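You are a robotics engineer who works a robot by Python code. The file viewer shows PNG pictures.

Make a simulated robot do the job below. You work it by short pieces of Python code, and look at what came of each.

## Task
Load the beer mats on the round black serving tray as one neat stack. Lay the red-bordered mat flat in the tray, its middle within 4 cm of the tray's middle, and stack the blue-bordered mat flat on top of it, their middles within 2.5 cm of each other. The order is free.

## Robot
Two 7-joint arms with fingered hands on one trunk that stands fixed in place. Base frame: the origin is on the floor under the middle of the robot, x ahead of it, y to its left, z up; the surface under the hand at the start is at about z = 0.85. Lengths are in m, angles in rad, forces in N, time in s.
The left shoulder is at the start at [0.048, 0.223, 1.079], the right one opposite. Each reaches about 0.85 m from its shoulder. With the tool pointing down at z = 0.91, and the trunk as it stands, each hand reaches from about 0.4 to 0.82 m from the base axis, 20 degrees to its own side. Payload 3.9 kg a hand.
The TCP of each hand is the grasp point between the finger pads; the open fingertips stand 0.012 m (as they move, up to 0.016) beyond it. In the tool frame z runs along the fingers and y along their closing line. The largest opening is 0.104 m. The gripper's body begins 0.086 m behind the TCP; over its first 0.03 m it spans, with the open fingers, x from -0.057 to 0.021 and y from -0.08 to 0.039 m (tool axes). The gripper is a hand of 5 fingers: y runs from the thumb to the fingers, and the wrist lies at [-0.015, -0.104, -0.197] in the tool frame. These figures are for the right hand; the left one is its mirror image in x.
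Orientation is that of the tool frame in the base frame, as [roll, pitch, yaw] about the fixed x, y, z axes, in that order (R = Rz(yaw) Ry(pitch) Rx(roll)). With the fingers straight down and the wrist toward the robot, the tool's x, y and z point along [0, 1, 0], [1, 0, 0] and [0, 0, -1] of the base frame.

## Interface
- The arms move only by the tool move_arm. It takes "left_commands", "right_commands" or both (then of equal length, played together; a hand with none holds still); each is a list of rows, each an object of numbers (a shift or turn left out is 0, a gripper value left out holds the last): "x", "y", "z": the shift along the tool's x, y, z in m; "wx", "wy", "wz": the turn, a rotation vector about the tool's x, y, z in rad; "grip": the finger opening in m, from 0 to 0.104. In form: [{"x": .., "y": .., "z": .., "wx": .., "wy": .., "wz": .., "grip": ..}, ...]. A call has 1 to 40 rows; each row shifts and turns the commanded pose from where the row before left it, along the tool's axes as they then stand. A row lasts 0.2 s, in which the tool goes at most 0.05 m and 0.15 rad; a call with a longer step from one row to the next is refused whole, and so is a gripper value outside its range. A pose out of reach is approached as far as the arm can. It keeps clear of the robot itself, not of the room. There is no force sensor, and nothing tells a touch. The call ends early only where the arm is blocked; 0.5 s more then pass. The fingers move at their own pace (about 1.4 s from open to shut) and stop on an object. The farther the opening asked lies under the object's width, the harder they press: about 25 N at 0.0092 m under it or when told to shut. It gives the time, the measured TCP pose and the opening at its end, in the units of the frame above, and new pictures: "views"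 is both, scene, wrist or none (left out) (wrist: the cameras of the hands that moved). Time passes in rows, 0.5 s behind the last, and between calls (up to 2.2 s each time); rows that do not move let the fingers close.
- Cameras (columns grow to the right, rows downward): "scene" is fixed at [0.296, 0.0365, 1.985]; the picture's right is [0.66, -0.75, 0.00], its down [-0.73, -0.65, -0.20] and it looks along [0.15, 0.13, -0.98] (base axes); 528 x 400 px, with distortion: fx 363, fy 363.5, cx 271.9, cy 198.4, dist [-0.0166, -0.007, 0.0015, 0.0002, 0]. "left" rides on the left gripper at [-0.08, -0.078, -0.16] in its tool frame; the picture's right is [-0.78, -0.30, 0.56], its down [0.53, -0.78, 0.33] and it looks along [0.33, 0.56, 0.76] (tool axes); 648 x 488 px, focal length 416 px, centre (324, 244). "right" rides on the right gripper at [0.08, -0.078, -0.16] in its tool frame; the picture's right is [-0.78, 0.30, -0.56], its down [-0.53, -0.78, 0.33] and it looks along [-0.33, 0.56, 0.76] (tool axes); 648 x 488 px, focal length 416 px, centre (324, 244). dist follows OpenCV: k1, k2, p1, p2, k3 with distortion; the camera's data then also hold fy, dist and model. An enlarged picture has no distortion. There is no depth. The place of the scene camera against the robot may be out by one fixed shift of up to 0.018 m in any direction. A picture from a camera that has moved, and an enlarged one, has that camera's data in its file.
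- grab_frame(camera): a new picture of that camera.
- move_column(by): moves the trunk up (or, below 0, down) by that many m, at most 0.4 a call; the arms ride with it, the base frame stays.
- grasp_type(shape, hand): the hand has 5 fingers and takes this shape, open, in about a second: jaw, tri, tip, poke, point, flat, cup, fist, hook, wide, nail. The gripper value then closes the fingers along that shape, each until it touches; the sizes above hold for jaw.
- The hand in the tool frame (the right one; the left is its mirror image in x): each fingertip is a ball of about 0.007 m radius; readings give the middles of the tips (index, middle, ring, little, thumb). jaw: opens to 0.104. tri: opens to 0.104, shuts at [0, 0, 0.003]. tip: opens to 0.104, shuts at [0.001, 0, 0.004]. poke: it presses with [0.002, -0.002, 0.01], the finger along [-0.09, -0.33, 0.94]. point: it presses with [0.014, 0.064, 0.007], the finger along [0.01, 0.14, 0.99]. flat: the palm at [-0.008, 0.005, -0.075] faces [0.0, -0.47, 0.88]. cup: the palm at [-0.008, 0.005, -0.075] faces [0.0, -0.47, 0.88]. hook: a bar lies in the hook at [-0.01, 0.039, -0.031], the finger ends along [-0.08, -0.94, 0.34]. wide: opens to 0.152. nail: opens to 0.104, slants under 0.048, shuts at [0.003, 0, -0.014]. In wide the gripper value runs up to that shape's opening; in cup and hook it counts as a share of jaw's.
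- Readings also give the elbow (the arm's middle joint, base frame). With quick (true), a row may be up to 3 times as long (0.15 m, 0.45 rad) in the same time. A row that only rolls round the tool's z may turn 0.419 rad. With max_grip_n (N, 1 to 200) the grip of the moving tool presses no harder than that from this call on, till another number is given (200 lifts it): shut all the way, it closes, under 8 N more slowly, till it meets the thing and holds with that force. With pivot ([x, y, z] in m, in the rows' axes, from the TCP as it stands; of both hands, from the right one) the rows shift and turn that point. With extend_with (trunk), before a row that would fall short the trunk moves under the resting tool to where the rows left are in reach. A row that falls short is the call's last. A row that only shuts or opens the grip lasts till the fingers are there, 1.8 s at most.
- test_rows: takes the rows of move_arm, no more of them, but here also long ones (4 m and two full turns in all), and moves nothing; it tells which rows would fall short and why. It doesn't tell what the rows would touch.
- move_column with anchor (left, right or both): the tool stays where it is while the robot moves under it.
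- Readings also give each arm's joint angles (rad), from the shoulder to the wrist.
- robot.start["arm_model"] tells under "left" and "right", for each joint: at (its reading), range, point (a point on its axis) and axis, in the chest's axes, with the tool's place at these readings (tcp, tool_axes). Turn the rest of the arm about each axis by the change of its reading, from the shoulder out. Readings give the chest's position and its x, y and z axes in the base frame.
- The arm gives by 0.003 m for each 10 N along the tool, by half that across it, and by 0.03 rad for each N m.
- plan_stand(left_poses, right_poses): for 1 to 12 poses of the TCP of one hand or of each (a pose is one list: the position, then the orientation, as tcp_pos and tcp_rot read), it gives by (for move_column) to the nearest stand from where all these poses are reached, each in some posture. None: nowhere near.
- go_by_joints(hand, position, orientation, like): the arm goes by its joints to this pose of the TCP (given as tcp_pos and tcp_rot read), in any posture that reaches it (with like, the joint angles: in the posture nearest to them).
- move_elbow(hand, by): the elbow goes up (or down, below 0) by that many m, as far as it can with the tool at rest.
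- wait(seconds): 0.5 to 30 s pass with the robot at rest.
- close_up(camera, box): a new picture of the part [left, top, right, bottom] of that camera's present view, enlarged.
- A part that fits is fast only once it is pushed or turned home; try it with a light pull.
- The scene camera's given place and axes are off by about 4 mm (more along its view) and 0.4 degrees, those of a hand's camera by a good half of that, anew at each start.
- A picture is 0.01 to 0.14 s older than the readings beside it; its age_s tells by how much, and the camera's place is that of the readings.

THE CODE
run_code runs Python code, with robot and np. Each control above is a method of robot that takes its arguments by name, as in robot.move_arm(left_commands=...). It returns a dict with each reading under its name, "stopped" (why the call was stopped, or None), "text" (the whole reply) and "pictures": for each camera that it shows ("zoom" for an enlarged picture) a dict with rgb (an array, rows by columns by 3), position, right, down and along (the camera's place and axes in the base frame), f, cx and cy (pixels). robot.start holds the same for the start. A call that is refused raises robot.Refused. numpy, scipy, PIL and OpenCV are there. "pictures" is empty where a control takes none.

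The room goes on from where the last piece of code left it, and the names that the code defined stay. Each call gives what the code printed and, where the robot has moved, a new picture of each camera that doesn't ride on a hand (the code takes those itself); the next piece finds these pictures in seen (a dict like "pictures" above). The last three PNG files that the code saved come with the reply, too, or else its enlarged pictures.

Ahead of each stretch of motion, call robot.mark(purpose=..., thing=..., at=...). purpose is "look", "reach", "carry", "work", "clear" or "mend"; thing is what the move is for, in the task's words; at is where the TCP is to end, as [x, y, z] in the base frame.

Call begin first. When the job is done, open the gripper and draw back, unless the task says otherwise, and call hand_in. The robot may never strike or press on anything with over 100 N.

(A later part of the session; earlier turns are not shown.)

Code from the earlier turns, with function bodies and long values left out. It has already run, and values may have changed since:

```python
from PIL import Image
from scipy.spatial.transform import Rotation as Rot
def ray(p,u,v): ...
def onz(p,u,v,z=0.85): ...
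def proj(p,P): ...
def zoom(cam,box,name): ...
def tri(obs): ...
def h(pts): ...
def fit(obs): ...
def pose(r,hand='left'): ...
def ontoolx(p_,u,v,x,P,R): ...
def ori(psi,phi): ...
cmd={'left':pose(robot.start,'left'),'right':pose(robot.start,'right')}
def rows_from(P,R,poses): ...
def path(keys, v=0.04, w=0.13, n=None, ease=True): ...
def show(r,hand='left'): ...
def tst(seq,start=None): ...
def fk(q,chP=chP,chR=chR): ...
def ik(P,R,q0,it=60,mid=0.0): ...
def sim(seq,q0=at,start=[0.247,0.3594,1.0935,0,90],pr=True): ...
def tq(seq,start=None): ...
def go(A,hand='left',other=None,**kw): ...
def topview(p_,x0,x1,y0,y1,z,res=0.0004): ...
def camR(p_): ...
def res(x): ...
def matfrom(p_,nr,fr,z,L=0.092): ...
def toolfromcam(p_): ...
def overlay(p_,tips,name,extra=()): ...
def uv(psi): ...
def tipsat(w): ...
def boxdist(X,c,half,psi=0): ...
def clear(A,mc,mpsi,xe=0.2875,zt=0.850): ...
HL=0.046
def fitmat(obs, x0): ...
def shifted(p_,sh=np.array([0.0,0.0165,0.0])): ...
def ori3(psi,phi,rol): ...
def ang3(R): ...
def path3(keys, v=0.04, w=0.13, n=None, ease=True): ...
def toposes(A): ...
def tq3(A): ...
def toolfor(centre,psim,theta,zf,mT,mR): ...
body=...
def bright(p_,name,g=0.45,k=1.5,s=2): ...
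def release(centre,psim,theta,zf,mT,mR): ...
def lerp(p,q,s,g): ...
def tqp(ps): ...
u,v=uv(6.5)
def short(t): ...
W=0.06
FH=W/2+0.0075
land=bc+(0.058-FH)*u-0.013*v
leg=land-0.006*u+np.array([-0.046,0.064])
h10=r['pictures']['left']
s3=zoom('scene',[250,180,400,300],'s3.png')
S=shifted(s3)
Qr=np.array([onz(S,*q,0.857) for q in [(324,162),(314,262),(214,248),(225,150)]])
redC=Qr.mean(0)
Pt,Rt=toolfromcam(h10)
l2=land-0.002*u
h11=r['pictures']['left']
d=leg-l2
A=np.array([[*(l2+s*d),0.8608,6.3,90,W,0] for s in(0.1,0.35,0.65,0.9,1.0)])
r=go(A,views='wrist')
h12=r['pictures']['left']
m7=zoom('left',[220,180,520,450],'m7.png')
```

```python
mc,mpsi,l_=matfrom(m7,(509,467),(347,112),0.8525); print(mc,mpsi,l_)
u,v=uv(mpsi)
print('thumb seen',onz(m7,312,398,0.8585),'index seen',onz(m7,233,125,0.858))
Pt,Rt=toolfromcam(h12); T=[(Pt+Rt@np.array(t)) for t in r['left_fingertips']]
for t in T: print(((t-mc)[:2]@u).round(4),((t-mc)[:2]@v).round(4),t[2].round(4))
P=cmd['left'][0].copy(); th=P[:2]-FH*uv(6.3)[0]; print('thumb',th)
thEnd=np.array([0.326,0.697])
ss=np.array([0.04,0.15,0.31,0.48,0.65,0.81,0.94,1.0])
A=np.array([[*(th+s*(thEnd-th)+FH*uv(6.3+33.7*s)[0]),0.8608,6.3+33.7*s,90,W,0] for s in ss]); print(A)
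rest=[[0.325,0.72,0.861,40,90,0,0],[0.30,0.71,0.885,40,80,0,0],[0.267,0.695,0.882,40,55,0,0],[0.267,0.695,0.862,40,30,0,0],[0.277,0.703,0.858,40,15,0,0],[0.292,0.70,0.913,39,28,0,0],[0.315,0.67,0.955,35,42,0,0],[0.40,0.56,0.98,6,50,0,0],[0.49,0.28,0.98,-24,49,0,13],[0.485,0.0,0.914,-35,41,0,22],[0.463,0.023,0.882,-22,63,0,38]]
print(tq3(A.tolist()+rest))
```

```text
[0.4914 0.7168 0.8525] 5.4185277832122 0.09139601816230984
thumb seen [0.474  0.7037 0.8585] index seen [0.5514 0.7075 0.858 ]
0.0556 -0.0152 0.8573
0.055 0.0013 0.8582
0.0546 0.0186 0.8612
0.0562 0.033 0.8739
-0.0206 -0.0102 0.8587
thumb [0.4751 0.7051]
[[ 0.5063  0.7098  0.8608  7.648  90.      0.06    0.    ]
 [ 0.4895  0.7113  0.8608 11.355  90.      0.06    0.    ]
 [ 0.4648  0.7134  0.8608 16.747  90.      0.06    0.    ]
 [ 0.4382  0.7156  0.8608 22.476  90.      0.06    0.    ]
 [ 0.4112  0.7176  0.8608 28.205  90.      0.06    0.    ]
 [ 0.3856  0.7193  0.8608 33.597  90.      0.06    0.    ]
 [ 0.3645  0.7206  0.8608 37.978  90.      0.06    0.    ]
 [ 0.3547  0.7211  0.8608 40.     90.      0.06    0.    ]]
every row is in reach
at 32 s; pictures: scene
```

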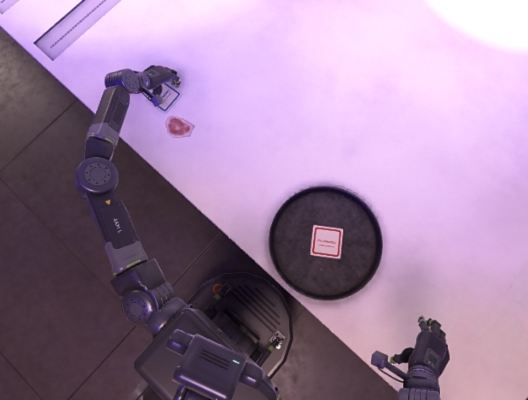

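```python
robot.mark(purpose='work',thing='blue-bordered mat',at=[0.328,0.72,0.861])
r=go(A,views='wrist')
h13=r['pictures']['left']; Image.fromarray(h13['rgb']).save('l.png'); print(toolfromcam(h13)[0])
m7=zoom('left',[220,180,520,450],'m7.png')
```

```text
left t 34.0 stopped None P [0.355  0.7168 0.8647] err [ 0.0003 -0.0043  0.0039] rot err [0.0006 0.002  0.0009] w 0.061
 tips [[-0.0052, 0.0371, 0.0046], [0.0109, 0.0381, 0.0035], [0.0287, 0.0368, 0.0007], [0.043, 0.0386, -0.012], [0.0, -0.0379, 0.0028]]
 joints [-0.387, 1.183, 0.913, 1.494, 1.004, -1.264, 0.3] elbow [0.0064, 0.531, 0.9757] chest [0.0084, -0.0004, 1.0814]
[0.3541 0.7188 0.8633]
at 34 s; pictures: scene, l.png, m7.png
```

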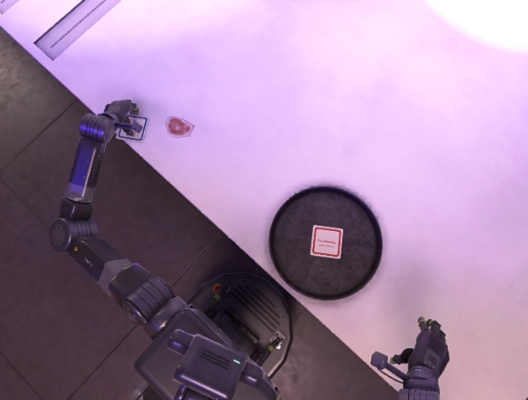

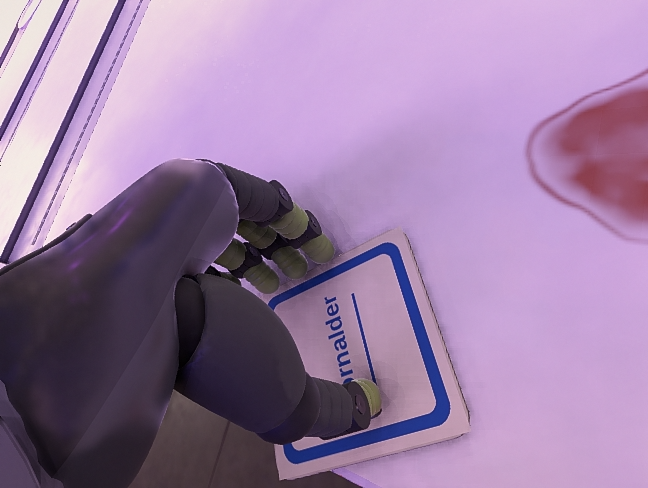

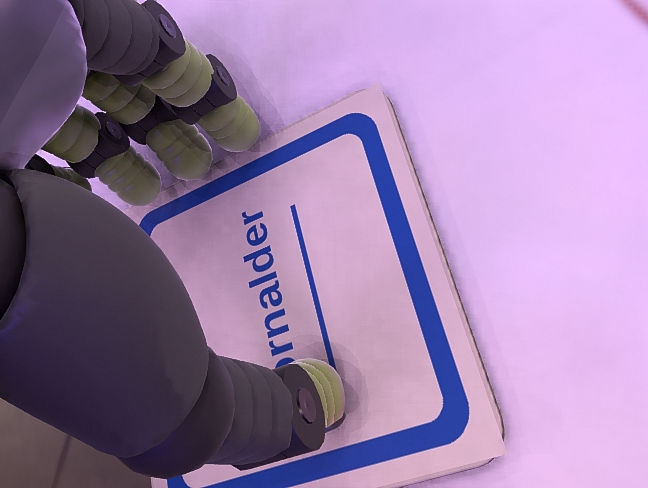

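```python
mc,mpsi,l_=matfrom(m7,(506,453),(379,86),0.8525); print(mc,mpsi,l_, 'near-left',onz(h13,279,480,0.8525))
print('edge',onz(h13,362,487,0.845),onz(h13,200,402,0.845),onz(h13,382,487,0.85))
u,v=uv(mpsi); Pt,Rt=toolfromcam(h13); T=[(Pt+Rt@np.array(t)) for t in r['left_fingertips']]
for t in T: print(((t-mc)[:2]@u).round(4),((t-mc)[:2]@v).round(4),t.round(4))
P=cmd['left'][0].copy(); dx=mc[0]-0.312; print(dx)
c1=np.array([0.3105,mc[1]+0.001])
pin=c1-0.031*u+0.011*v; print('pinch',pin)
b_=uv(40)[0]
sw=[[P[0]-dx,P[1],0.8608,40,90,W,0],[P[0]-dx,P[1],0.877,40,88,W,0],[*(pin+0.018*b_),0.889,40,76,W,0],[*(pin-0.012*b_),0.882,40,55,W,0],[*(pin-0.012*b_),0.864,40,30,0.055,0],[*(pin-0.002*b_),0.858,40,15,0.04,0]]
Asw=path3(sw,v=0.025,w=0.125); clear(Asw[:,:6],c1,mpsi,xe=0.289)
rest=[[pin[0]+0.015,pin[1]-0.003,0.913,39,28,0,0],[0.315,0.67,0.955,35,42,0,0],[0.40,0.56,0.98,6,50,0,0],[0.49,0.28,0.98,-24,49,0,13],[0.485,0.0,0.914,-35,41,0,22],[0.463,0.023,0.882,-22,63,0,38]]
print(tq3([sw[0]]+Asw.tolist()+rest))
```

```text
[0.3425 0.7162 0.8525] 32.46130288099719 0.09172176059859055 near-left [0.2785 0.7314 0.8525]
edge [0.2906 0.6938 0.845 ] [0.2898 0.808  0.845 ] [0.2958 0.6828 0.85  ]
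0.0487 -0.0043 [0.3859 0.7387 0.8586]
0.0476 0.0118 [0.3763 0.7517 0.8597]
0.044 0.0293 [0.3639 0.7645 0.8626]
0.0439 0.0437 [0.3561 0.7766 0.8753]
-0.0263 -0.0089 [0.3251 0.6945 0.8605]
0.030488952889745624
pinch [0.2784 0.7098]
[ 0.324  0.721  0.869 40.    89.292  0.06 ] index 7/9 middle 7/9 ring 10/13 thumb 6/9 thumbIP 26/29
[ 0.318  0.721  0.883 40.    85.023  0.06 ] index 22/25 middle 22/25 ring 27/29 thumb 17/20 thumbIP 37/40
[ 0.297  0.721  0.889 40.    78.09   0.06 ] index 33/35 middle 33/35 ring 37/40 thumb 18/27 thumbIP 38/45
[ 0.285  0.719  0.888 40.    71.157  0.06 ] index 37/40 middle 37/40 ring 41/44 thumb 16/32 thumbIP 36/48
[ 0.275  0.71   0.886 40.    64.224  0.06 ] index 39/42 middle 39/42 ring 43/46 thumb 18/36 thumbIP 36/49
[ 0.27   0.703  0.883 40.    57.291  0.06 ] index 40/43 middle 40/43 ring 44/48 thumb 20/37 thumbIP 36/49
[ 0.269  0.702  0.879 40.    50.358  0.06 ] index 41/43 middle 41/43 ring 44/49 thumb 17/33 thumbIP 31/45
[ 0.269  0.702  0.874 40.    43.425  0.059] index 38/41 middle 38/41 ring 42/47 thumb 13/31 thumbIP 26/40
[ 0.269  0.702  0.868 40.    36.492  0.057] index 35/38 middle 35/39 ring 38/45 thumb 13/27 thumbIP 23/37
[ 0.269  0.702  0.864 40.    29.559  0.055] index 33/35 middle 33/37 ring 35/44 thumb 14/24 thumbIP 20/35
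[ 0.272  0.704  0.861 40.    22.626  0.049] index 29/32 middle 29/34 ring 32/41 thumb 14/18 thumbIP 15/30
[ 0.275  0.707  0.859 40.    17.427  0.043] index 26/28 middle 26/30 ring 28/38 thumb 13/11 thumbIP 9/24
[ 0.277  0.709  0.858 40.    15.     0.04 ] index 24/27 middle 24/28 ring 26/36 thumb 12/8 thumbIP 7/22
every row is in reach
at 34 s; pictures: scene
```

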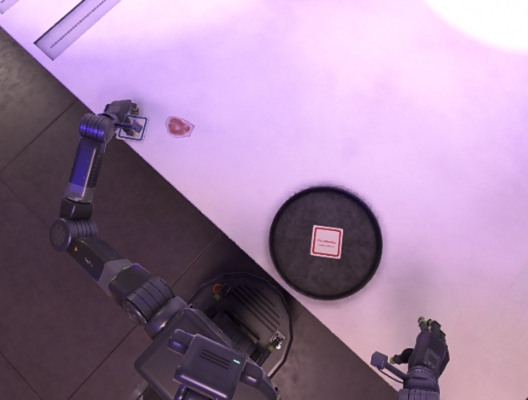

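```python
u,v=uv(34); D=0.0365
A=np.array([[*(P[:2]-s*D*u),z_,40,ph,W,0] for s,z_,ph in((0.12,0.8622,92),(0.42,0.864,94.5),(0.75,0.8642,94.5),(0.94,0.8642,94.5),(1.0,0.8642,94.5))])
robot.mark(purpose='work',thing='blue-bordered mat',at=[float(x) for x in A[-1,:3]])
r=go(A,views='wrist')
h14=r['pictures']['left']; Image.fromarray(h14['rgb']).save('l.png'); print(toolfromcam(h14)[0])
m7=zoom('left',[240,200,540,488],'m7.png')
```

```text
left t 36.1 stopped None P [0.3248 0.7006 0.8649] err [ 0.0003 -0.0001  0.0007] rot err [-0.001  -0.0032 -0.0028] w 0.0609
 tips [[-0.0052, 0.0371, 0.0046], [0.0111, 0.0358, 0.0035], [0.0287, 0.0368, 0.0007], [0.043, 0.0386, -0.012], [0.0, -0.0379, 0.0028]]
 joints [-0.415, 1.131, 1.007, 1.569, 1.009, -1.407, 0.286] elbow [-0.0089, 0.529, 0.9656] chest [0.0084, 0.0018, 1.0823]
[0.324  0.6993 0.8645]
at 36 s; pictures: scene, l.png, m7.png
```

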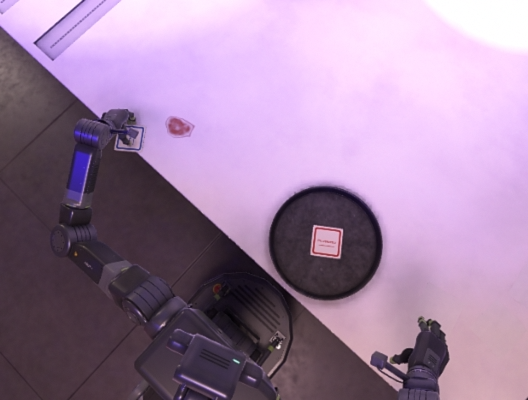

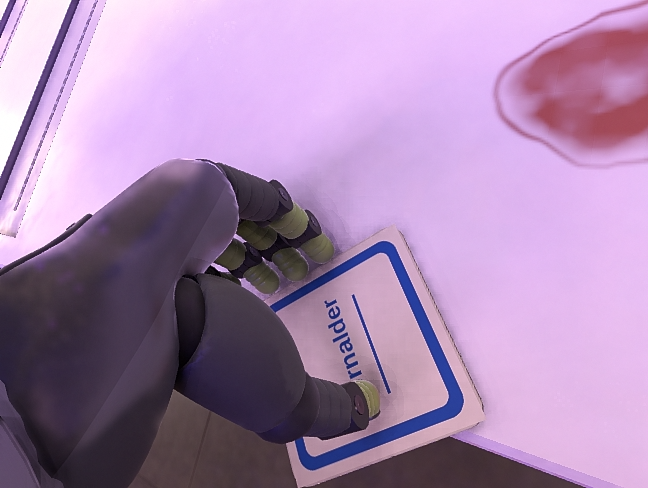

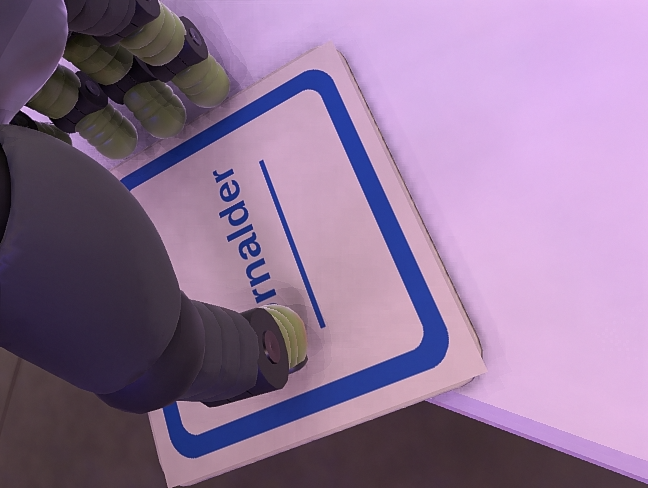

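```python
mc,mpsi,l_=matfrom(m7,(486,371),(330,42),0.8525); print(mc,mpsi,l_, 'near-left',onz(m7,170,487,0.8525))
print('edge',onz(m7,432,402,0.845),onz(m7,640,482,0.845),onz(m7,640,467,0.85))
u,v=uv(mpsi); P=cmd['left'][0].copy()
c1=mc[:2]+np.array([-0.0015,0.0005])
pin=c1-0.031*u+0.012*v; print('pinch',pin)
sw=[[*P,40,94.5,W,0],[P[0],P[1],0.878,40,92,W,0],[*(pin+0.020*b_),0.889,40,77,W,0],[*(pin-0.011*b_),0.882,40,55,W,0],[*(pin-0.011*b_),0.865,40,30,0.055,0],[*(pin-0.002*b_),0.859,40,15,0.04,0]]
Asw=path3(sw,v=0.025,w=0.125); clear(Asw[:,:6],c1,mpsi,xe=0.289)
rest=[[pin[0]+0.015,pin[1]-0.003,0.913,39,28,0,0],[0.315,0.67,0.955,35,42,0,0],[0.40,0.56,0.98,6,50,0,0],[0.49,0.28,0.98,-24,49,0,13],[0.485,0.0,0.914,-45,41,0,15],[0.463,0.023,0.882,-35,63,0,25]]
print(tq3(Asw.tolist()+rest))
```

```text
[0.3115 0.6942 0.8525] 37.45789689450371 0.09202627401551493 near-left [0.2474 0.7026 0.8525]
edge [0.2911 0.6417 0.845 ] [0.2908 0.5986 0.845 ] [0.2945 0.5989 0.85  ]
pinch [0.2781 0.6854]
[ 0.324  0.701  0.872 40.    93.359  0.06 ] index 8/9 middle 8/9 ring 12/13 thumb 12/15 thumbIP 32/34
[ 0.321  0.7    0.883 40.    88.75   0.06 ] index 20/23 middle 20/23 ring 24/27 thumb 19/22 thumbIP 39/42
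[ 0.304  0.699  0.888 40.    82.105  0.06 ] index 29/32 middle 29/32 ring 33/36 thumb 20/25 thumbIP 40/44
[ 0.291  0.698  0.889 40.    75.461  0.06 ] index 35/37 middle 35/37 ring 39/42 thumb 17/30 thumbIP 37/47
[ 0.281  0.691  0.888 40.    68.817  0.06 ] index 38/40 middle 38/40 ring 42/45 thumb 16/33 thumbIP 35/48
[ 0.273  0.683  0.885 40.    62.173  0.06 ] index 40/42 middle 40/42 ring 44/47 thumb 18/36 thumbIP 36/49
[ 0.27   0.678  0.882 40.    55.529  0.06 ] index 41/43 middle 41/43 ring 44/48 thumb 19/36 thumbIP 35/48
[ 0.27   0.678  0.879 40.    48.885  0.06 ] index 40/43 middle 40/43 ring 44/49 thumb 15/32 thumbIP 30/44
[ 0.27   0.678  0.873 40.    42.241  0.059] index 38/41 middle 38/41 ring 42/47 thumb 12/30 thumbIP 25/40
[ 0.27   0.678  0.868 40.    35.597  0.057] index 36/38 middle 36/39 ring 39/45 thumb 12/27 thumbIP 22/37
[ 0.27   0.678  0.864 40.    28.953  0.055] index 33/36 middle 33/37 ring 36/44 thumb 13/23 thumbIP 19/35
[ 0.272  0.68   0.862 40.    22.309  0.049] index 30/33 middle 30/34 ring 33/42 thumb 12/17 thumbIP 14/30
[ 0.275  0.683  0.86  40.    17.325  0.043] index 27/29 middle 27/31 ring 29/39 thumb 12/11 thumbIP 9/24
[ 0.277  0.684  0.859 40.    15.     0.04 ] index 25/28 middle 25/29 ring 27/37 thumb 11/9 thumbIP 6/22
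every row is in reach
at 36 s; pictures: scene
```

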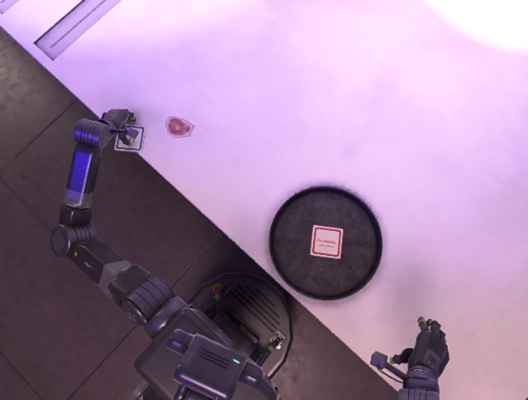

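```python
robot.mark(purpose='reach',thing='blue-bordered mat',at=[float(x) for x in Asw[-1,:3]])
r=go(Asw,views='wrist')
h15=r['pictures']['left']; print(toolfromcam(h15)[0])
m7=zoom('left',[220,190,480,420],'m7.png')
s3=zoom('scene',[86,108,174,174],'s3.png')
```

```text
left t 39.3 stopped None P [0.2759 0.6833 0.8593] err [-0.0006 -0.0008  0.0003] rot err [-0.0046  0.0044  0.0009] w 0.0397
 tips [[-0.0061, 0.0267, 0.0044], [0.0109, 0.0268, 0.0042], [0.028, 0.0265, 0.0006], [0.0429, 0.0302, -0.0119], [0.0001, -0.026, 0.0031]]
 joints [-0.567, 0.396, 0.843, 1.775, 0.874, 0.454, -0.143] elbow [-0.1333, 0.3588, 0.8397] chest [0.0071, 0.0005, 1.0815]
[0.2744 0.6845 0.8588]
at 39 s; pictures: scene, m7.png, s3.png
```

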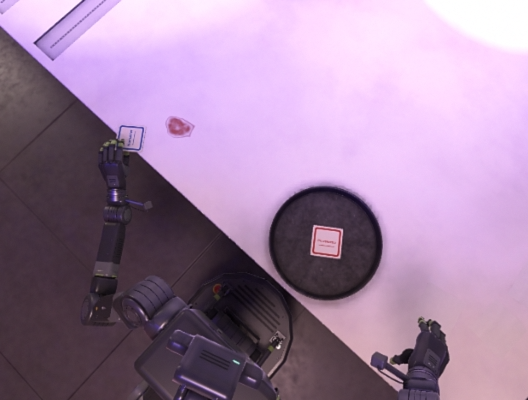

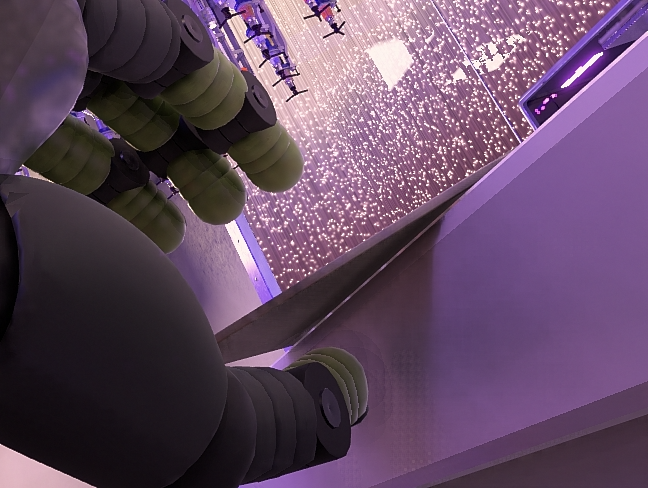

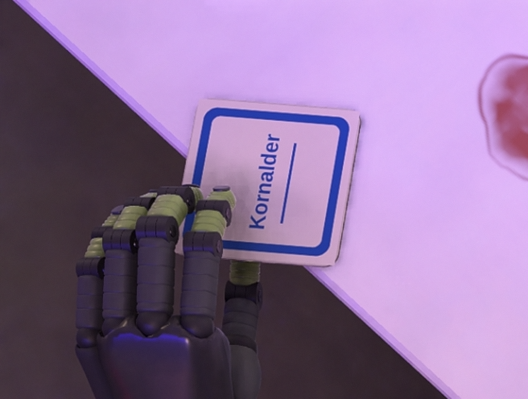

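```python
Q=np.array([onz(s3,*q,0.852) for q in [(199,98),(362,111),(337,267)]]); mcs=(Q[0]+Q[2])/2
Pt,Rt=pose(r); tips=[Pt+Rt@np.array(t) for t in r['left_fingertips']]
sh=tips[0]-onz(s3,221,201,tips[0][2]); mcr=mcs+sh; print(sh,mcr)
for k,t in tipsat(0.002).items():
    X=Pt+Rt@np.array(t)-mcr; print(k,round(X[:2]@u,4),round(X[:2]@v,4),round(X[2],4))
P=cmd['left'][0].copy(); g=np.array([P[0]+0.002,P[1]+0.002,0.861])
ps=[(g,ori(40,15),0.022),(g,ori(40,15),0.0)]+toposes(np.array([[g[0]+0.001,g[1],0.869,40,15,0],[g[0]+0.003,g[1],0.887,40,19,0],[g[0]+0.009,g[1]-0.003,0.906,39.5,24,0],[g[0]+0.014,g[1]-0.006,0.917,39,28,0]]))
robot.mark(purpose='carry',thing='blue-bordered mat',at=[0.483,0.0,0.917])
r=go(ps,views='wrist',max_grip_n=10)
h16=r['pictures']['left']; Image.fromarray(h16['rgb']).save('l.png'); print(toolfromcam(h16)[0])
m7=zoom('left',[230,190,530,420],'m7.png')
s3=zoom('scene',[86,100,174,166],'s3.png')
```

```text
[ 0.0007  0.0153 -0.    ] [0.3131 0.693  0.852 ]
index -0.0291 0.0092 0.0145
middle -0.0299 0.0262 0.0145
ring -0.0343 0.042 0.0165
thumb -0.0347 0.015 -0.0017
thumbIP -0.0573 0.0138 0.0064
left t 43.4 stopped None P [0.2938 0.6776 0.9145] err [ 0.0013 -0.0025 -0.0025] rot err [-0.0025  0.0032  0.0006] w 0.0004
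 tips [[-0.0057, 0.0057, 0.0039], [0.0111, 0.0039, 0.0032], [0.0261, -0.0003, -0.0003], [0.0436, 0.0033, -0.012], [-0.0001, -0.0069, 0.0017]]
 joints [-0.356, 0.333, 1.117, 2.019, 0.906, -0.272, -0.241] elbow [-0.0873, 0.3463, 0.8034] chest [0.0074, 0.0004, 1.0815]
[0.2927 0.6785 0.9145]
at 43 s; pictures: scene, l.png, m7.png, s3.png
```

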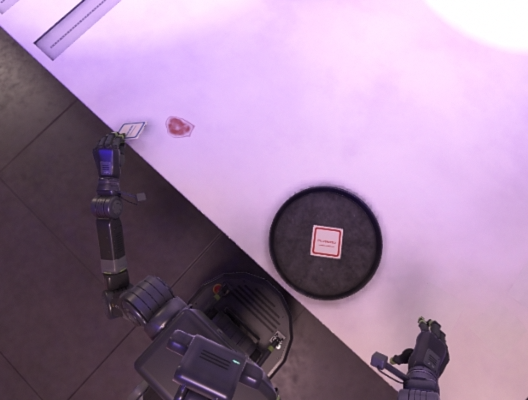

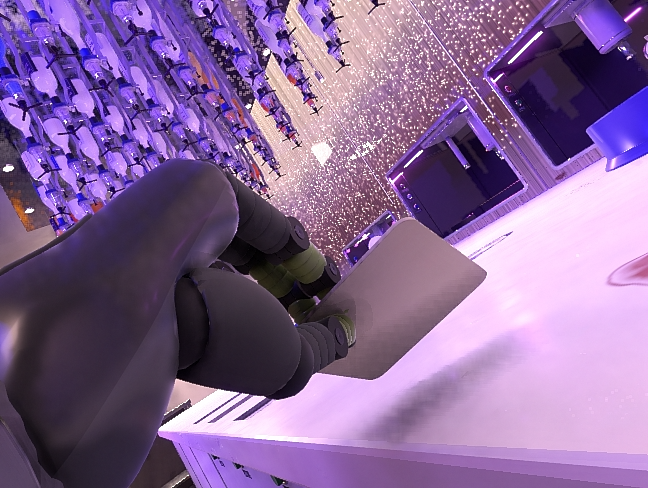

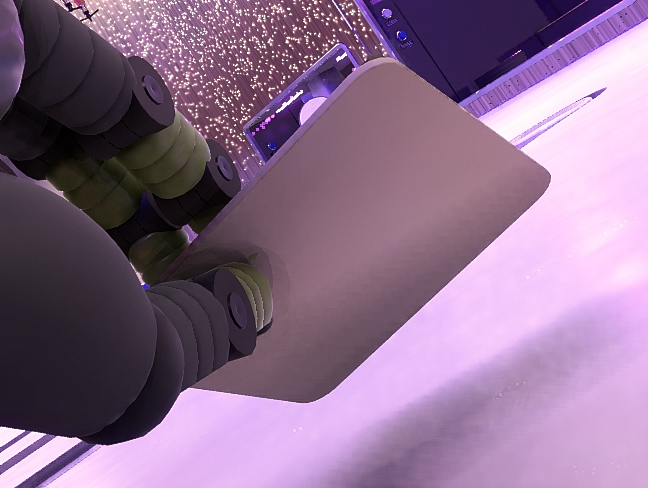

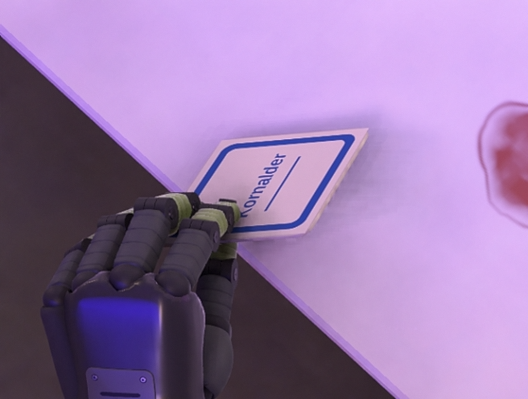

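```python
S=shifted(s3)
obsL=[(m7,'near',[(190,243),(270,160),(350,75)],0.001),(m7,'right',[(410,68),(475,116),(540,165)],0.001),(m7,'far',[(538,197),(430,297),(330,392)],-0.001),(m7,'left',[(195,388),(245,395),(295,401)],-0.001)]
obsS=[(S,'far',[(221,140),(368,128)],0.001),(S,'right',[(368,128),(306,234)],0.001),(S,'near',[(306,234),(240,240)],0.001),(S,'left',[(221,140),(190,188)],0.001)]
Pt,Rt=toolfromcam(h16)
for ob in(obsL+obsS,obsL):
    c_,Rm,e_=fitmat(ob,np.r_[0.32,0.69,0.90,Rot.from_euler('xyz',[-0.2,0.5,0.6]).as_rotvec()]); print(c_,np.degrees(Rot.from_matrix(Rm).as_euler('xyz')),e_,Rt.T@(c_-Pt))
mT=Rt.T@(c_-Pt); mR=Rt.T@Rm; print(mR)
print('tips in mat',[(Rm.T@(Pt+Rt@np.array(t)-c_)).round(4).tolist() for t in r['left_fingertips']])
print('corners',[(c_+Rm@np.array([a_*HL,b_*HL,0])).round(3).tolist() for a_,b_ in((1,1),(1,-1),(-1,-1),(-1,1))])
Pp,Rp=toolfor(redC[:2],-54,47,0.858,mT,mR); a3=ang3(Rp); print(Pp,a3,{k:(Pp+Rp@t).round(3).tolist() for k,t in body.items()})
P=cmd['left'][0].copy()
car=[[*P,39,28,0,0],[0.32,0.655,0.96,34,42,0,0],[0.41,0.55,0.98,2,50,0,0],[0.49,0.28,0.98,-30,49,0,a3[2]*0.6],[Pp[0],Pp[1]+0.035,Pp[2]+0.05,a3[0],a3[1]+2,0,a3[2]],[Pp[0],Pp[1],Pp[2]+0.022,a3[0],a3[1],0,a3[2]]]
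A=path3(car,v=0.045,w=0.13); print(len(A),tq3(A))
q=np.array(r['left_joint angles'])
for p_ in toposes(A):
    q,e_=ik(p_[0],p_[1],q); J=fk(q)[2]; print(p_[0].round(3),q.round(2),round(e_,3),'elb',J[3].round(2),'wr',J[5].round(2))
```

```text
[0.3251 0.6839 0.9023] [-16.0897  30.1287  33.7079] 0.000847458135345646 [-0.0163  0.0026  0.0309]
[0.3224 0.6808 0.9025] [-15.4183  29.4661  33.5045] 0.00018173377728324791 [-0.0171  0.0009  0.0272]
[[-0.0883  0.9716  0.2197]
 [-0.0284 -0.2229  0.9744]
 [ 0.9957  0.0797  0.0472]]
tips in mat [[-0.0244, 0.0081, 0.0061], [-0.0265, 0.0248, 0.008], [-0.0312, 0.04, 0.007], [-0.0445, 0.0553, 0.0138], [-0.0267, 0.0162, -0.0051]]
corners [[0.326, 0.737, 0.869], [0.385, 0.669, 0.891], [0.319, 0.625, 0.936], [0.26, 0.692, 0.915]]
[0.4895 0.0005 0.9146] (np.float64(-47.62931262903175), np.float64(44.11202066561429), np.float64(17.36462694510522)) {'cam': [0.327, 0.1, 0.955], 'wrist': [0.383, 0.184, 0.984], 'thenarR': [0.412, 0.091, 0.915], 'thenarL': [0.478, 0.129, 0.932], 'little': [0.521, 0.026, 0.934]}
22 every row is in reach
[0.296 0.677 0.925] [-0.32  0.35  1.15  2.04  0.88 -0.39 -0.21] 0.0 elb [-0.08  0.35  0.8 ] wr [0.11 0.55 0.93]
[0.304 0.67  0.941] [-0.27  0.41  1.19  2.09  0.81 -0.61 -0.12] 0.0 elb [-0.06  0.37  0.81] wr [0.12 0.55 0.97]
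[0.319 0.655 0.96 ] [-0.26  0.52  1.21  2.13  0.8  -0.82 -0.02] 0.0 elb [-0.05  0.4   0.82] wr [0.13 0.55 1.01]
[0.341 0.634 0.968] [-0.28  0.61  1.19  2.12  0.9  -0.89 -0.01] 0.0 elb [-0.05  0.42  0.84] wr [0.15 0.55 1.03]
[0.361 0.615 0.974] [-0.3   0.68  1.17  2.09  1.02 -0.91 -0.05] 0.0 elb [-0.05  0.44  0.86] wr [0.16 0.55 1.05]
[0.379 0.595 0.977] [-0.31  0.75  1.14  2.06  1.15 -0.91 -0.11] 0.0 elb [-0.04  0.46  0.87] wr [0.17 0.56 1.06]
[0.397 0.571 0.979] [-0.31  0.8   1.1   2.03  1.28 -0.92 -0.18] 0.0 elb [-0.04  0.47  0.88] wr [0.19 0.56 1.06]
[0.415 0.54  0.98 ] [-0.29  0.85  1.04  2.02  1.37 -0.91 -0.24] 0.0 elb [-0.03  0.48  0.89] wr [0.21 0.55 1.06]
[0.434 0.501 0.98 ] [-0.26  0.89  0.95  2.03  1.44 -0.88 -0.29] 0.0 elb [-0.02  0.49  0.89] wr [0.23 0.54 1.06]
[0.45  0.461 0.98 ] [-0.22  0.93  0.85  2.05  1.49 -0.85 -0.32] 0.0 elb [-0.    0.49  0.9 ] wr [0.25 0.52 1.06]
[0.464 0.421 0.98 ] [-0.18  0.98  0.74  2.07  1.53 -0.81 -0.35] 0.0 elb [0.01 0.5  0.91] wr [0.27 0.5  1.06]
[0.476 0.379 0.98 ] [-0.11  1.04  0.61  2.08  1.56 -0.76 -0.37] 0.0 elb [0.03 0.51 0.92] wr [0.29 0.48 1.06]
[0.485 0.337 0.98 ] [-0.03  1.11  0.45  2.1   1.59 -0.69 -0.38] 0.0 elb [0.04 0.52 0.94] wr [0.31 0.45 1.06]
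[0.49  0.294 0.98 ] [ 0.09  1.17  0.26  2.12  1.6  -0.62 -0.38] 0.0 elb [0.06 0.53 0.96] wr [0.33 0.42 1.06]
[0.49  0.252 0.98 ] [ 0.27  1.21  0.03  2.15  1.59 -0.57 -0.36] 0.0 elb [0.08 0.53 0.97] wr [0.34 0.39 1.06]
[0.49  0.209 0.979] [ 0.48  1.15 -0.18  2.16  1.54 -0.59 -0.35] 0.0 elb [0.11 0.52 0.96] wr [0.35 0.36 1.06]
[0.49  0.166 0.977] [ 0.62  1.04 -0.32  2.17  1.48 -0.65 -0.35] 0.0 elb [0.14 0.5  0.94] wr [0.36 0.33 1.06]
[0.49  0.123 0.975] [ 0.71  0.93 -0.42  2.16  1.41 -0.7  -0.35] 0.0 elb [0.17 0.48 0.92] wr [0.37 0.3  1.06]
[0.49  0.08  0.971] [ 0.78  0.82 -0.51  2.15  1.33 -0.72 -0.33] 0.0 elb [0.2  0.46 0.91] wr [0.38 0.26 1.05]
[0.489 0.037 0.965] [ 0.81  0.71 -0.59  2.14  1.19 -0.73 -0.26] 0.0 elb [0.22 0.43 0.89] wr [0.38 0.22 1.04]
[0.489 0.011 0.947] [ 0.78  0.63 -0.63  2.13  1.07 -0.7  -0.25] 0.0 elb [0.22 0.41 0.87] wr [0.38 0.19 1.02]
[0.489 0.001 0.937] [ 0.75  0.61 -0.65  2.11  1.03 -0.67 -0.26] 0.0 elb [0.22 0.4  0.86] wr [0.38 0.18 1.01]
at 43 s; pictures: scene
```

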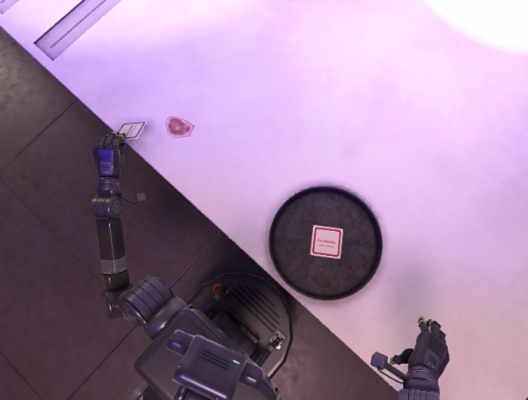

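```python
mid=[0.49,0.24,0.98,-33,49,0,a3[2]*0.7]
A=path3(car[:3]+[mid],v=0.045,w=0.13); t_=tq3(A); print(len(A),t_)
if t_.startswith('every'):
    robot.mark(purpose='carry',thing='blue-bordered mat',at=[float(x) for x in Pp])
    r=go(A,views='wrist')
    h17=r['pictures']['left']; Image.fromarray(h17['rgb']).save('l.png')
```

```text
16 every row is in reach
left t 47.9 stopped None P [0.4892 0.2408 0.9811] err [-0.0008  0.0008  0.0011] rot err [-0.0018 -0.0014 -0.0055] w 0.0004
 tips [[-0.0057, 0.0057, 0.0039], [0.0111, 0.0039, 0.0032], [0.0281, 0.0007, 0.0006], [0.0436, 0.0033, -0.012], [-0.0001, -0.0069, 0.0017]]
 joints [0.337, 1.101, 0.028, 2.166, 1.501, -0.681, -0.319] elbow [0.0997, 0.5146, 0.9399] chest [0.0094, 0.0003, 1.083]
at 48 s; pictures: scene, l.png
```

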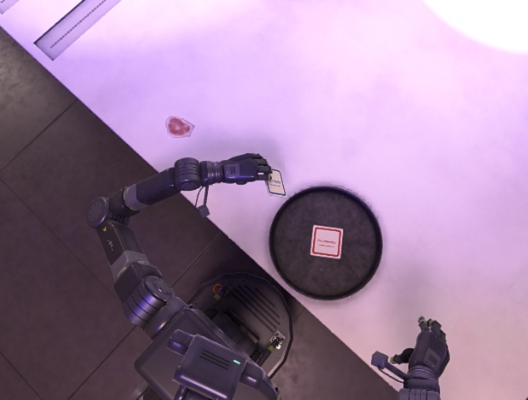

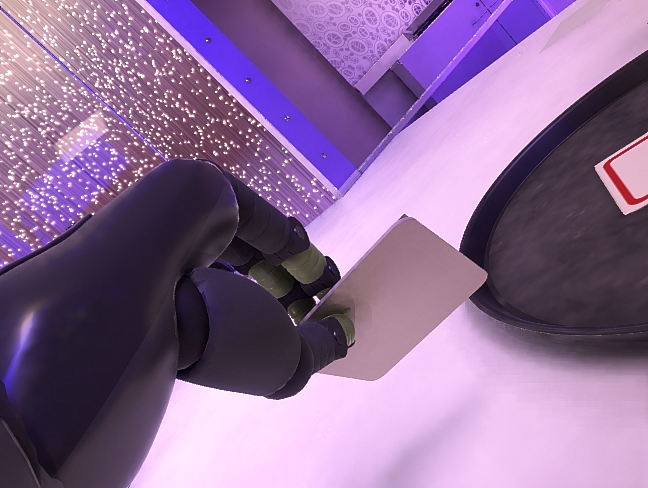

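```python
def swivel(q,zt):
    q=np.array(q,float); p0,R0_,J,_=fk(q)
    for _ in range(200):
        p_,r_,J,Ax=fk(q)
        if J[3][2]>=zt: break
        Jm=np.r_[np.cross(Ax,p_-J).T,Ax.T]; n=np.linalg.svd(Jm)[2][-1]
        if fk(q+0.01*n)[2][3][2]<J[3][2]: n=-n
        q,_e=ik(p0,R0_,q+0.03*n)
    return q
P=cmd['left'][0].copy()
A=path3([mid]+car[-2:],v=0.045,w=0.13)
(Pq,Rq),rel=release(redC[:2],-54,47,0.858,mT,mR)
for dz in(0.08,0.12,0.16):
    q=swivel(r['left_joint angles'],0.94+dz); print(dz,q.round(2))
    for i,p_ in enumerate(toposes(A)+[(Pq,Rq)]+rel):
        q,e_=ik(p_[0],p_[1],q); J=fk(q)[2]
        if i in(2,5,len(A),len(A)+6): print('  ',p_[0].round(3),q.round(2),round(e_,3),'elb',J[3].round(2),'wr',J[5].round(2))
```

```text
thumb start 0.05322186216278269 0.048835724115607104 0.015661062131472565
0.08 [ 0.43  1.39 -0.24  2.17  1.64 -0.37 -0.32]
   [0.49  0.155 0.978] [ 0.71  1.08 -0.43  2.16  1.5  -0.61 -0.35] 0.0 elb [0.15 0.51 0.95] wr [0.37 0.32 1.06]
   [0.489 0.035 0.964] [ 0.86  0.74 -0.65  2.14  1.18 -0.68 -0.22] 0.0 elb [0.23 0.43 0.9 ] wr [0.38 0.22 1.04]
   [0.489 0.001 0.915] [ 0.75  0.65 -0.73  2.09  1.02 -0.57 -0.26] 0.0 elb [0.22 0.41 0.87] wr [0.38 0.18 0.98]
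   [0.467 0.023 0.885] [ 0.94  0.65 -0.8   2.11  1.05 -1.04 -0.08] 0.0 elb [0.25 0.41 0.9 ] wr [0.39 0.17 1.03]
0.12 [ 0.9   1.5  -0.78  2.17  1.75 -0.24 -0.37]
   [0.49  0.155 0.978] [ 0.99  1.23 -0.81  2.16  1.59 -0.4  -0.34] 0.0 elb [0.15 0.53 1.01] wr [0.37 0.32 1.06]
   [0.489 0.035 0.964] [ 1.05  0.88 -0.91  2.14  1.15 -0.49 -0.08] 0.0 elb [0.23 0.46 0.95] wr [0.38 0.22 1.04]
   [0.489 0.001 0.915] [ 0.91  0.76 -0.95  2.09  0.92 -0.42 -0.04] 0.0 elb [0.23 0.44 0.91] wr [0.38 0.18 0.98]
   [0.467 0.023 0.885] [ 1.12  0.75 -1.03  2.11  1.08 -0.88  0.03] 0.0 elb [0.26 0.43 0.95] wr [0.39 0.17 1.03]
0.16 [ 2.58  1.48 -2.54  2.17  2.05 -0.11 -0.62]
   [0.49  0.155 0.978] [ 2.12  1.28 -2.11  2.16  2.41 -0.06 -1.  ] 0.0 elb [0.15 0.53 1.11] wr [0.37 0.32 1.06]
   [0.489 0.035 0.964] [ 2.    0.93 -2.07  2.14  2.44  0.19 -1.03] 0.0 elb [0.25 0.47 1.13] wr [0.38 0.22 1.04]
   [0.489 0.001 0.915] [ 1.81  0.82 -2.04  2.09  2.33  0.35 -1.04] 0.0 elb [0.28 0.45 1.1 ] wr [0.38 0.18 0.98]
   [0.467 0.023 0.885] [ 2.28  0.57 -2.45  2.11  2.83  0.21 -1.1 ] 0.0 elb [0.29 0.39 1.22] wr [0.39 0.17 1.03]
at 48 s; pictures: none, as the robot has not moved
```

```python
robot.mark(purpose='carry',thing='blue-bordered mat',at=[float(x) for x in Pp])
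r=robot.move_elbow(hand='left',by=0.14); show(r)
q=np.array(r['left_joint angles'])
for i,p_ in enumerate(toposes(A)+[(Pq,Rq)]+rel):
    q,e_=ik(p_[0],p_[1],q); J=fk(q)[2]
    if i in(2,5,len(A),len(A)+6): print('  ',p_[0].round(3),q.round(2),round(e_,3),'elb',J[3].round(2),'wr',J[5].round(2))
print(tqp(toposes(A)+[(Pq,Rq)]+rel+toposes([[0.45,0.06,0.95,-35,68,0.05,20],[0.42,0.25,1.02,-20,75,0.05,5]])))
```

```text
left t 50.5 stopped None P [0.4893 0.2405 0.9809] err [-0.0007  0.0005  0.0009] rot err [-0.0018 -0.0014 -0.0055] w 0.0
 tips [[-0.007, 0.0045, 0.0041], [0.0113, 0.0042, 0.0039], [0.0277, 0.0006, -0.0002], [0.0436, 0.0033, -0.012], [-0.0012, -0.0072, 0.0029]]
 joints [1.356, 1.51, -1.271, 2.162, 1.796, -0.199, -0.41] elbow [0.0863, 0.5523, 1.0735] chest [0.0075, 0.0005, 1.0855]
   [0.49  0.155 0.978] [ 1.39  1.31 -1.28  2.16  1.68 -0.26 -0.36] 0.0 elb [0.15 0.53 1.05] wr [0.37 0.32 1.06]
   [0.489 0.035 0.964] [ 1.32  0.96 -1.25  2.14  1.02 -0.32  0.16] 0.0 elb [0.24 0.48 1.01] wr [0.38 0.22 1.04]
   [0.489 0.001 0.915] [ 1.09  0.83 -1.17  2.09  0.72 -0.31  0.25] 0.0 elb [0.24 0.45 0.95] wr [0.38 0.18 0.98]
   [0.467 0.023 0.885] [ 1.39  0.83 -1.36  2.11  1.08 -0.69  0.18] 0.0 elb [0.27 0.45 1.01] wr [0.39 0.17 1.03]
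every row is in reach
at 50 s; pictures: scene
```

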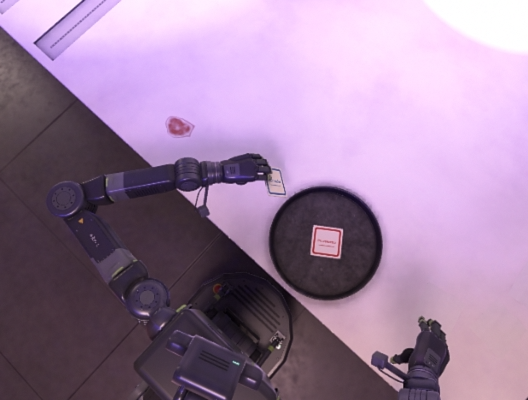

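```python
u,v=uv(-56); aim=redC[:2]-0.003*u
Pp,Rp=toolfor(aim,-54.5,47,0.858,mT,mR); a3=ang3(Rp)
A=path3([mid,[Pp[0],Pp[1]+0.04,Pp[2]+0.048,a3[0],a3[1]+2,0,a3[2]],[Pp[0],Pp[1],Pp[2]+0.018,a3[0],a3[1],0,a3[2]]],v=0.045,w=0.13)
robot.mark(purpose='carry',thing='blue-bordered mat',at=[float(x) for x in Pp])
r=go(A,views='wrist')
h18=r['pictures']['left']; Image.fromarray(h18['rgb']).save('l.png'); print(toolfromcam(h18)[0])
m7=zoom('left',[260,190,620,470],'m7.png')
s3=zoom('scene',[283,208,371,274],'s3.png')
```

```text
left t 52.5 stopped None P [0.4882 0.0028 0.9331] err [ 0.0003 -0.0001  0.0005] rot err [ 0.0005  0.0003 -0.0031] w 0.0
 tips [[-0.007, 0.0045, 0.0041], [0.0114, 0.003, 0.0042], [0.0279, 0.0, -0.0006], [0.0436, 0.0033, -0.012], [-0.0012, -0.0072, 0.0029]]
 joints [1.126, 0.843, -1.148, 2.112, 0.808, -0.339, 0.208] elbow [0.2488, 0.4559, 0.9606] chest [0.008, -0.0017, 1.0834]
[0.4876 0.0033 0.9315]
at 53 s; pictures: scene, l.png, m7.png, s3.png
```

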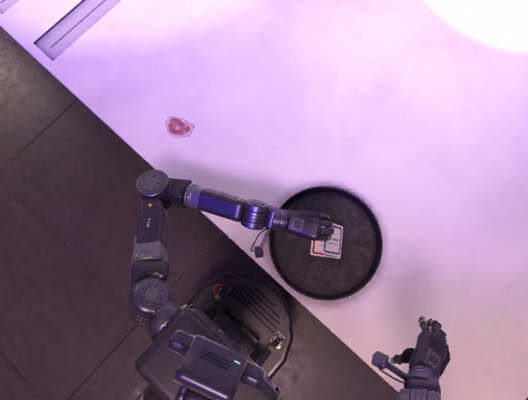

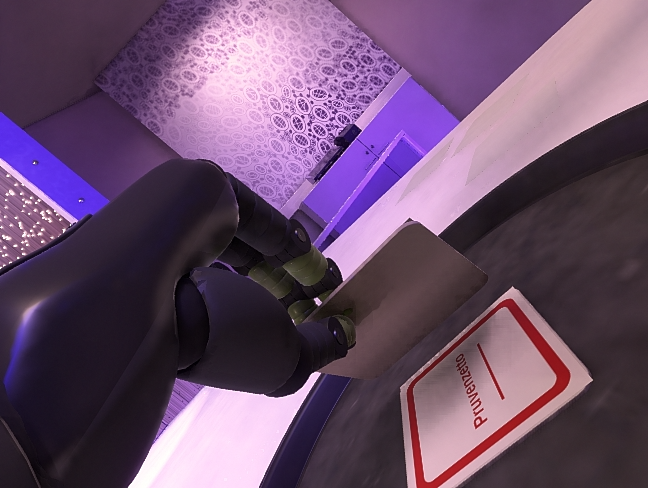

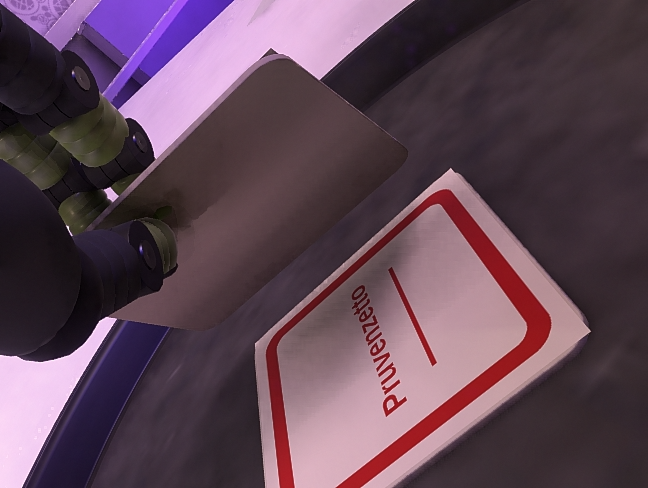

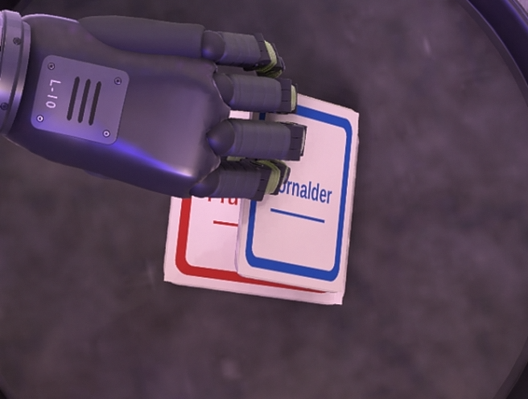

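```python
Pt,Rt=toolfromcam(h18)
obsL=[(m7,'near',[(105,187),(175,130),(245,70)],0.001),(m7,'right',[(295,62),(345,102),(398,143)],0.001),(m7,'far',[(398,171),(310,246),(222,320)],-0.001),(m7,'left',[(115,318),(155,324),(192,329)],-0.001)]
cB,RB,e_=fitmat(obsL,np.r_[Pt+Rt@mT,Rot.from_matrix(Rt@mR).as_rotvec()]); print(cB,np.degrees(Rot.from_matrix(RB).as_euler('xyz')),e_,Rt.T@(cB-Pt))
cor=np.array([cB+RB@np.array([a_*HL,b_*HL,0]) for a_,b_ in((1,1),(1,-1),(-1,-1),(-1,1))]); print(cor)
for zz in(0.855,0.857,0.859):
    Q=np.array([onz(m7,*q_,zz) for q_ in[(254,343),(452,168),(590,331)]]); print(zz,Q[:,:2].round(4).tolist(),np.linalg.norm(Q[0]-Q[1]),np.linalg.norm(Q[2]-Q[1]),np.degrees(np.arctan2(*(Q[1]-Q[2])[[1,0]])),np.degrees(np.arctan2(*(Q[0]-Q[1])[[1,0]]))-90)
S=shifted(s3)
print('scene red far-right, near-right',onz(S,342,305,0.857),onz(S,164,281,0.857),'red far-left',Qr[0])
print('scene blue',onz(S,358,111,cor[0,2]),onz(S,345,293,cor[1,2]),onz(S,236,277,cor[2,2]))
```

```text
[ 0.4834 -0.0154  0.9115] [  5.397   47.7054 -52.819 ] 0.0013620465529509407 [-0.0169 -0.0015  0.0219]
[[ 0.5406 -0.0149  0.8804]
 [ 0.4637 -0.0652  0.8746]
 [ 0.4263 -0.0159  0.9426]
 [ 0.5032  0.0344  0.9484]]
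0.855 [[0.5494, -0.03], [0.4712, -0.0829], [0.4188, -0.0059]] 0.09438918307562157 0.09320081421260941 -55.80223704694753 -55.90947074897529
0.857 [[0.5456, -0.0278], [0.4688, -0.0798], [0.4173, -0.004]] 0.09278528871579789 0.0916171130365243 -55.80223704694754 -55.90947074897526
0.859 [[0.5418, -0.0255], [0.4663, -0.0766], [0.4157, -0.0021]] 0.09118139435597421 0.09003341186043921 -55.80223704694751 -55.90947074897524
scene red far-right, near-right [ 0.4673 -0.0748  0.857 ] [0.4161 0.0012 0.857 ] red far-left [ 0.5449 -0.0237  0.857 ]
scene blue [ 0.5448 -0.0162  0.8804] [ 0.4702 -0.0702  0.8746] [ 0.431  -0.0192  0.9426]
at 53 s; pictures: none, as the robot has not moved
```

```python
m8=zoom('left',[290,200,510,400],'m8.png'); bright(m8,'m8.png',g=0.55,k=1.6,s=2)
Image.fromarray(s3['rgb']).resize((1056,798),Image.LANCZOS).save('s3b.png')
```

```text
at 53 s; pictures: m8.png, s3b.png
```

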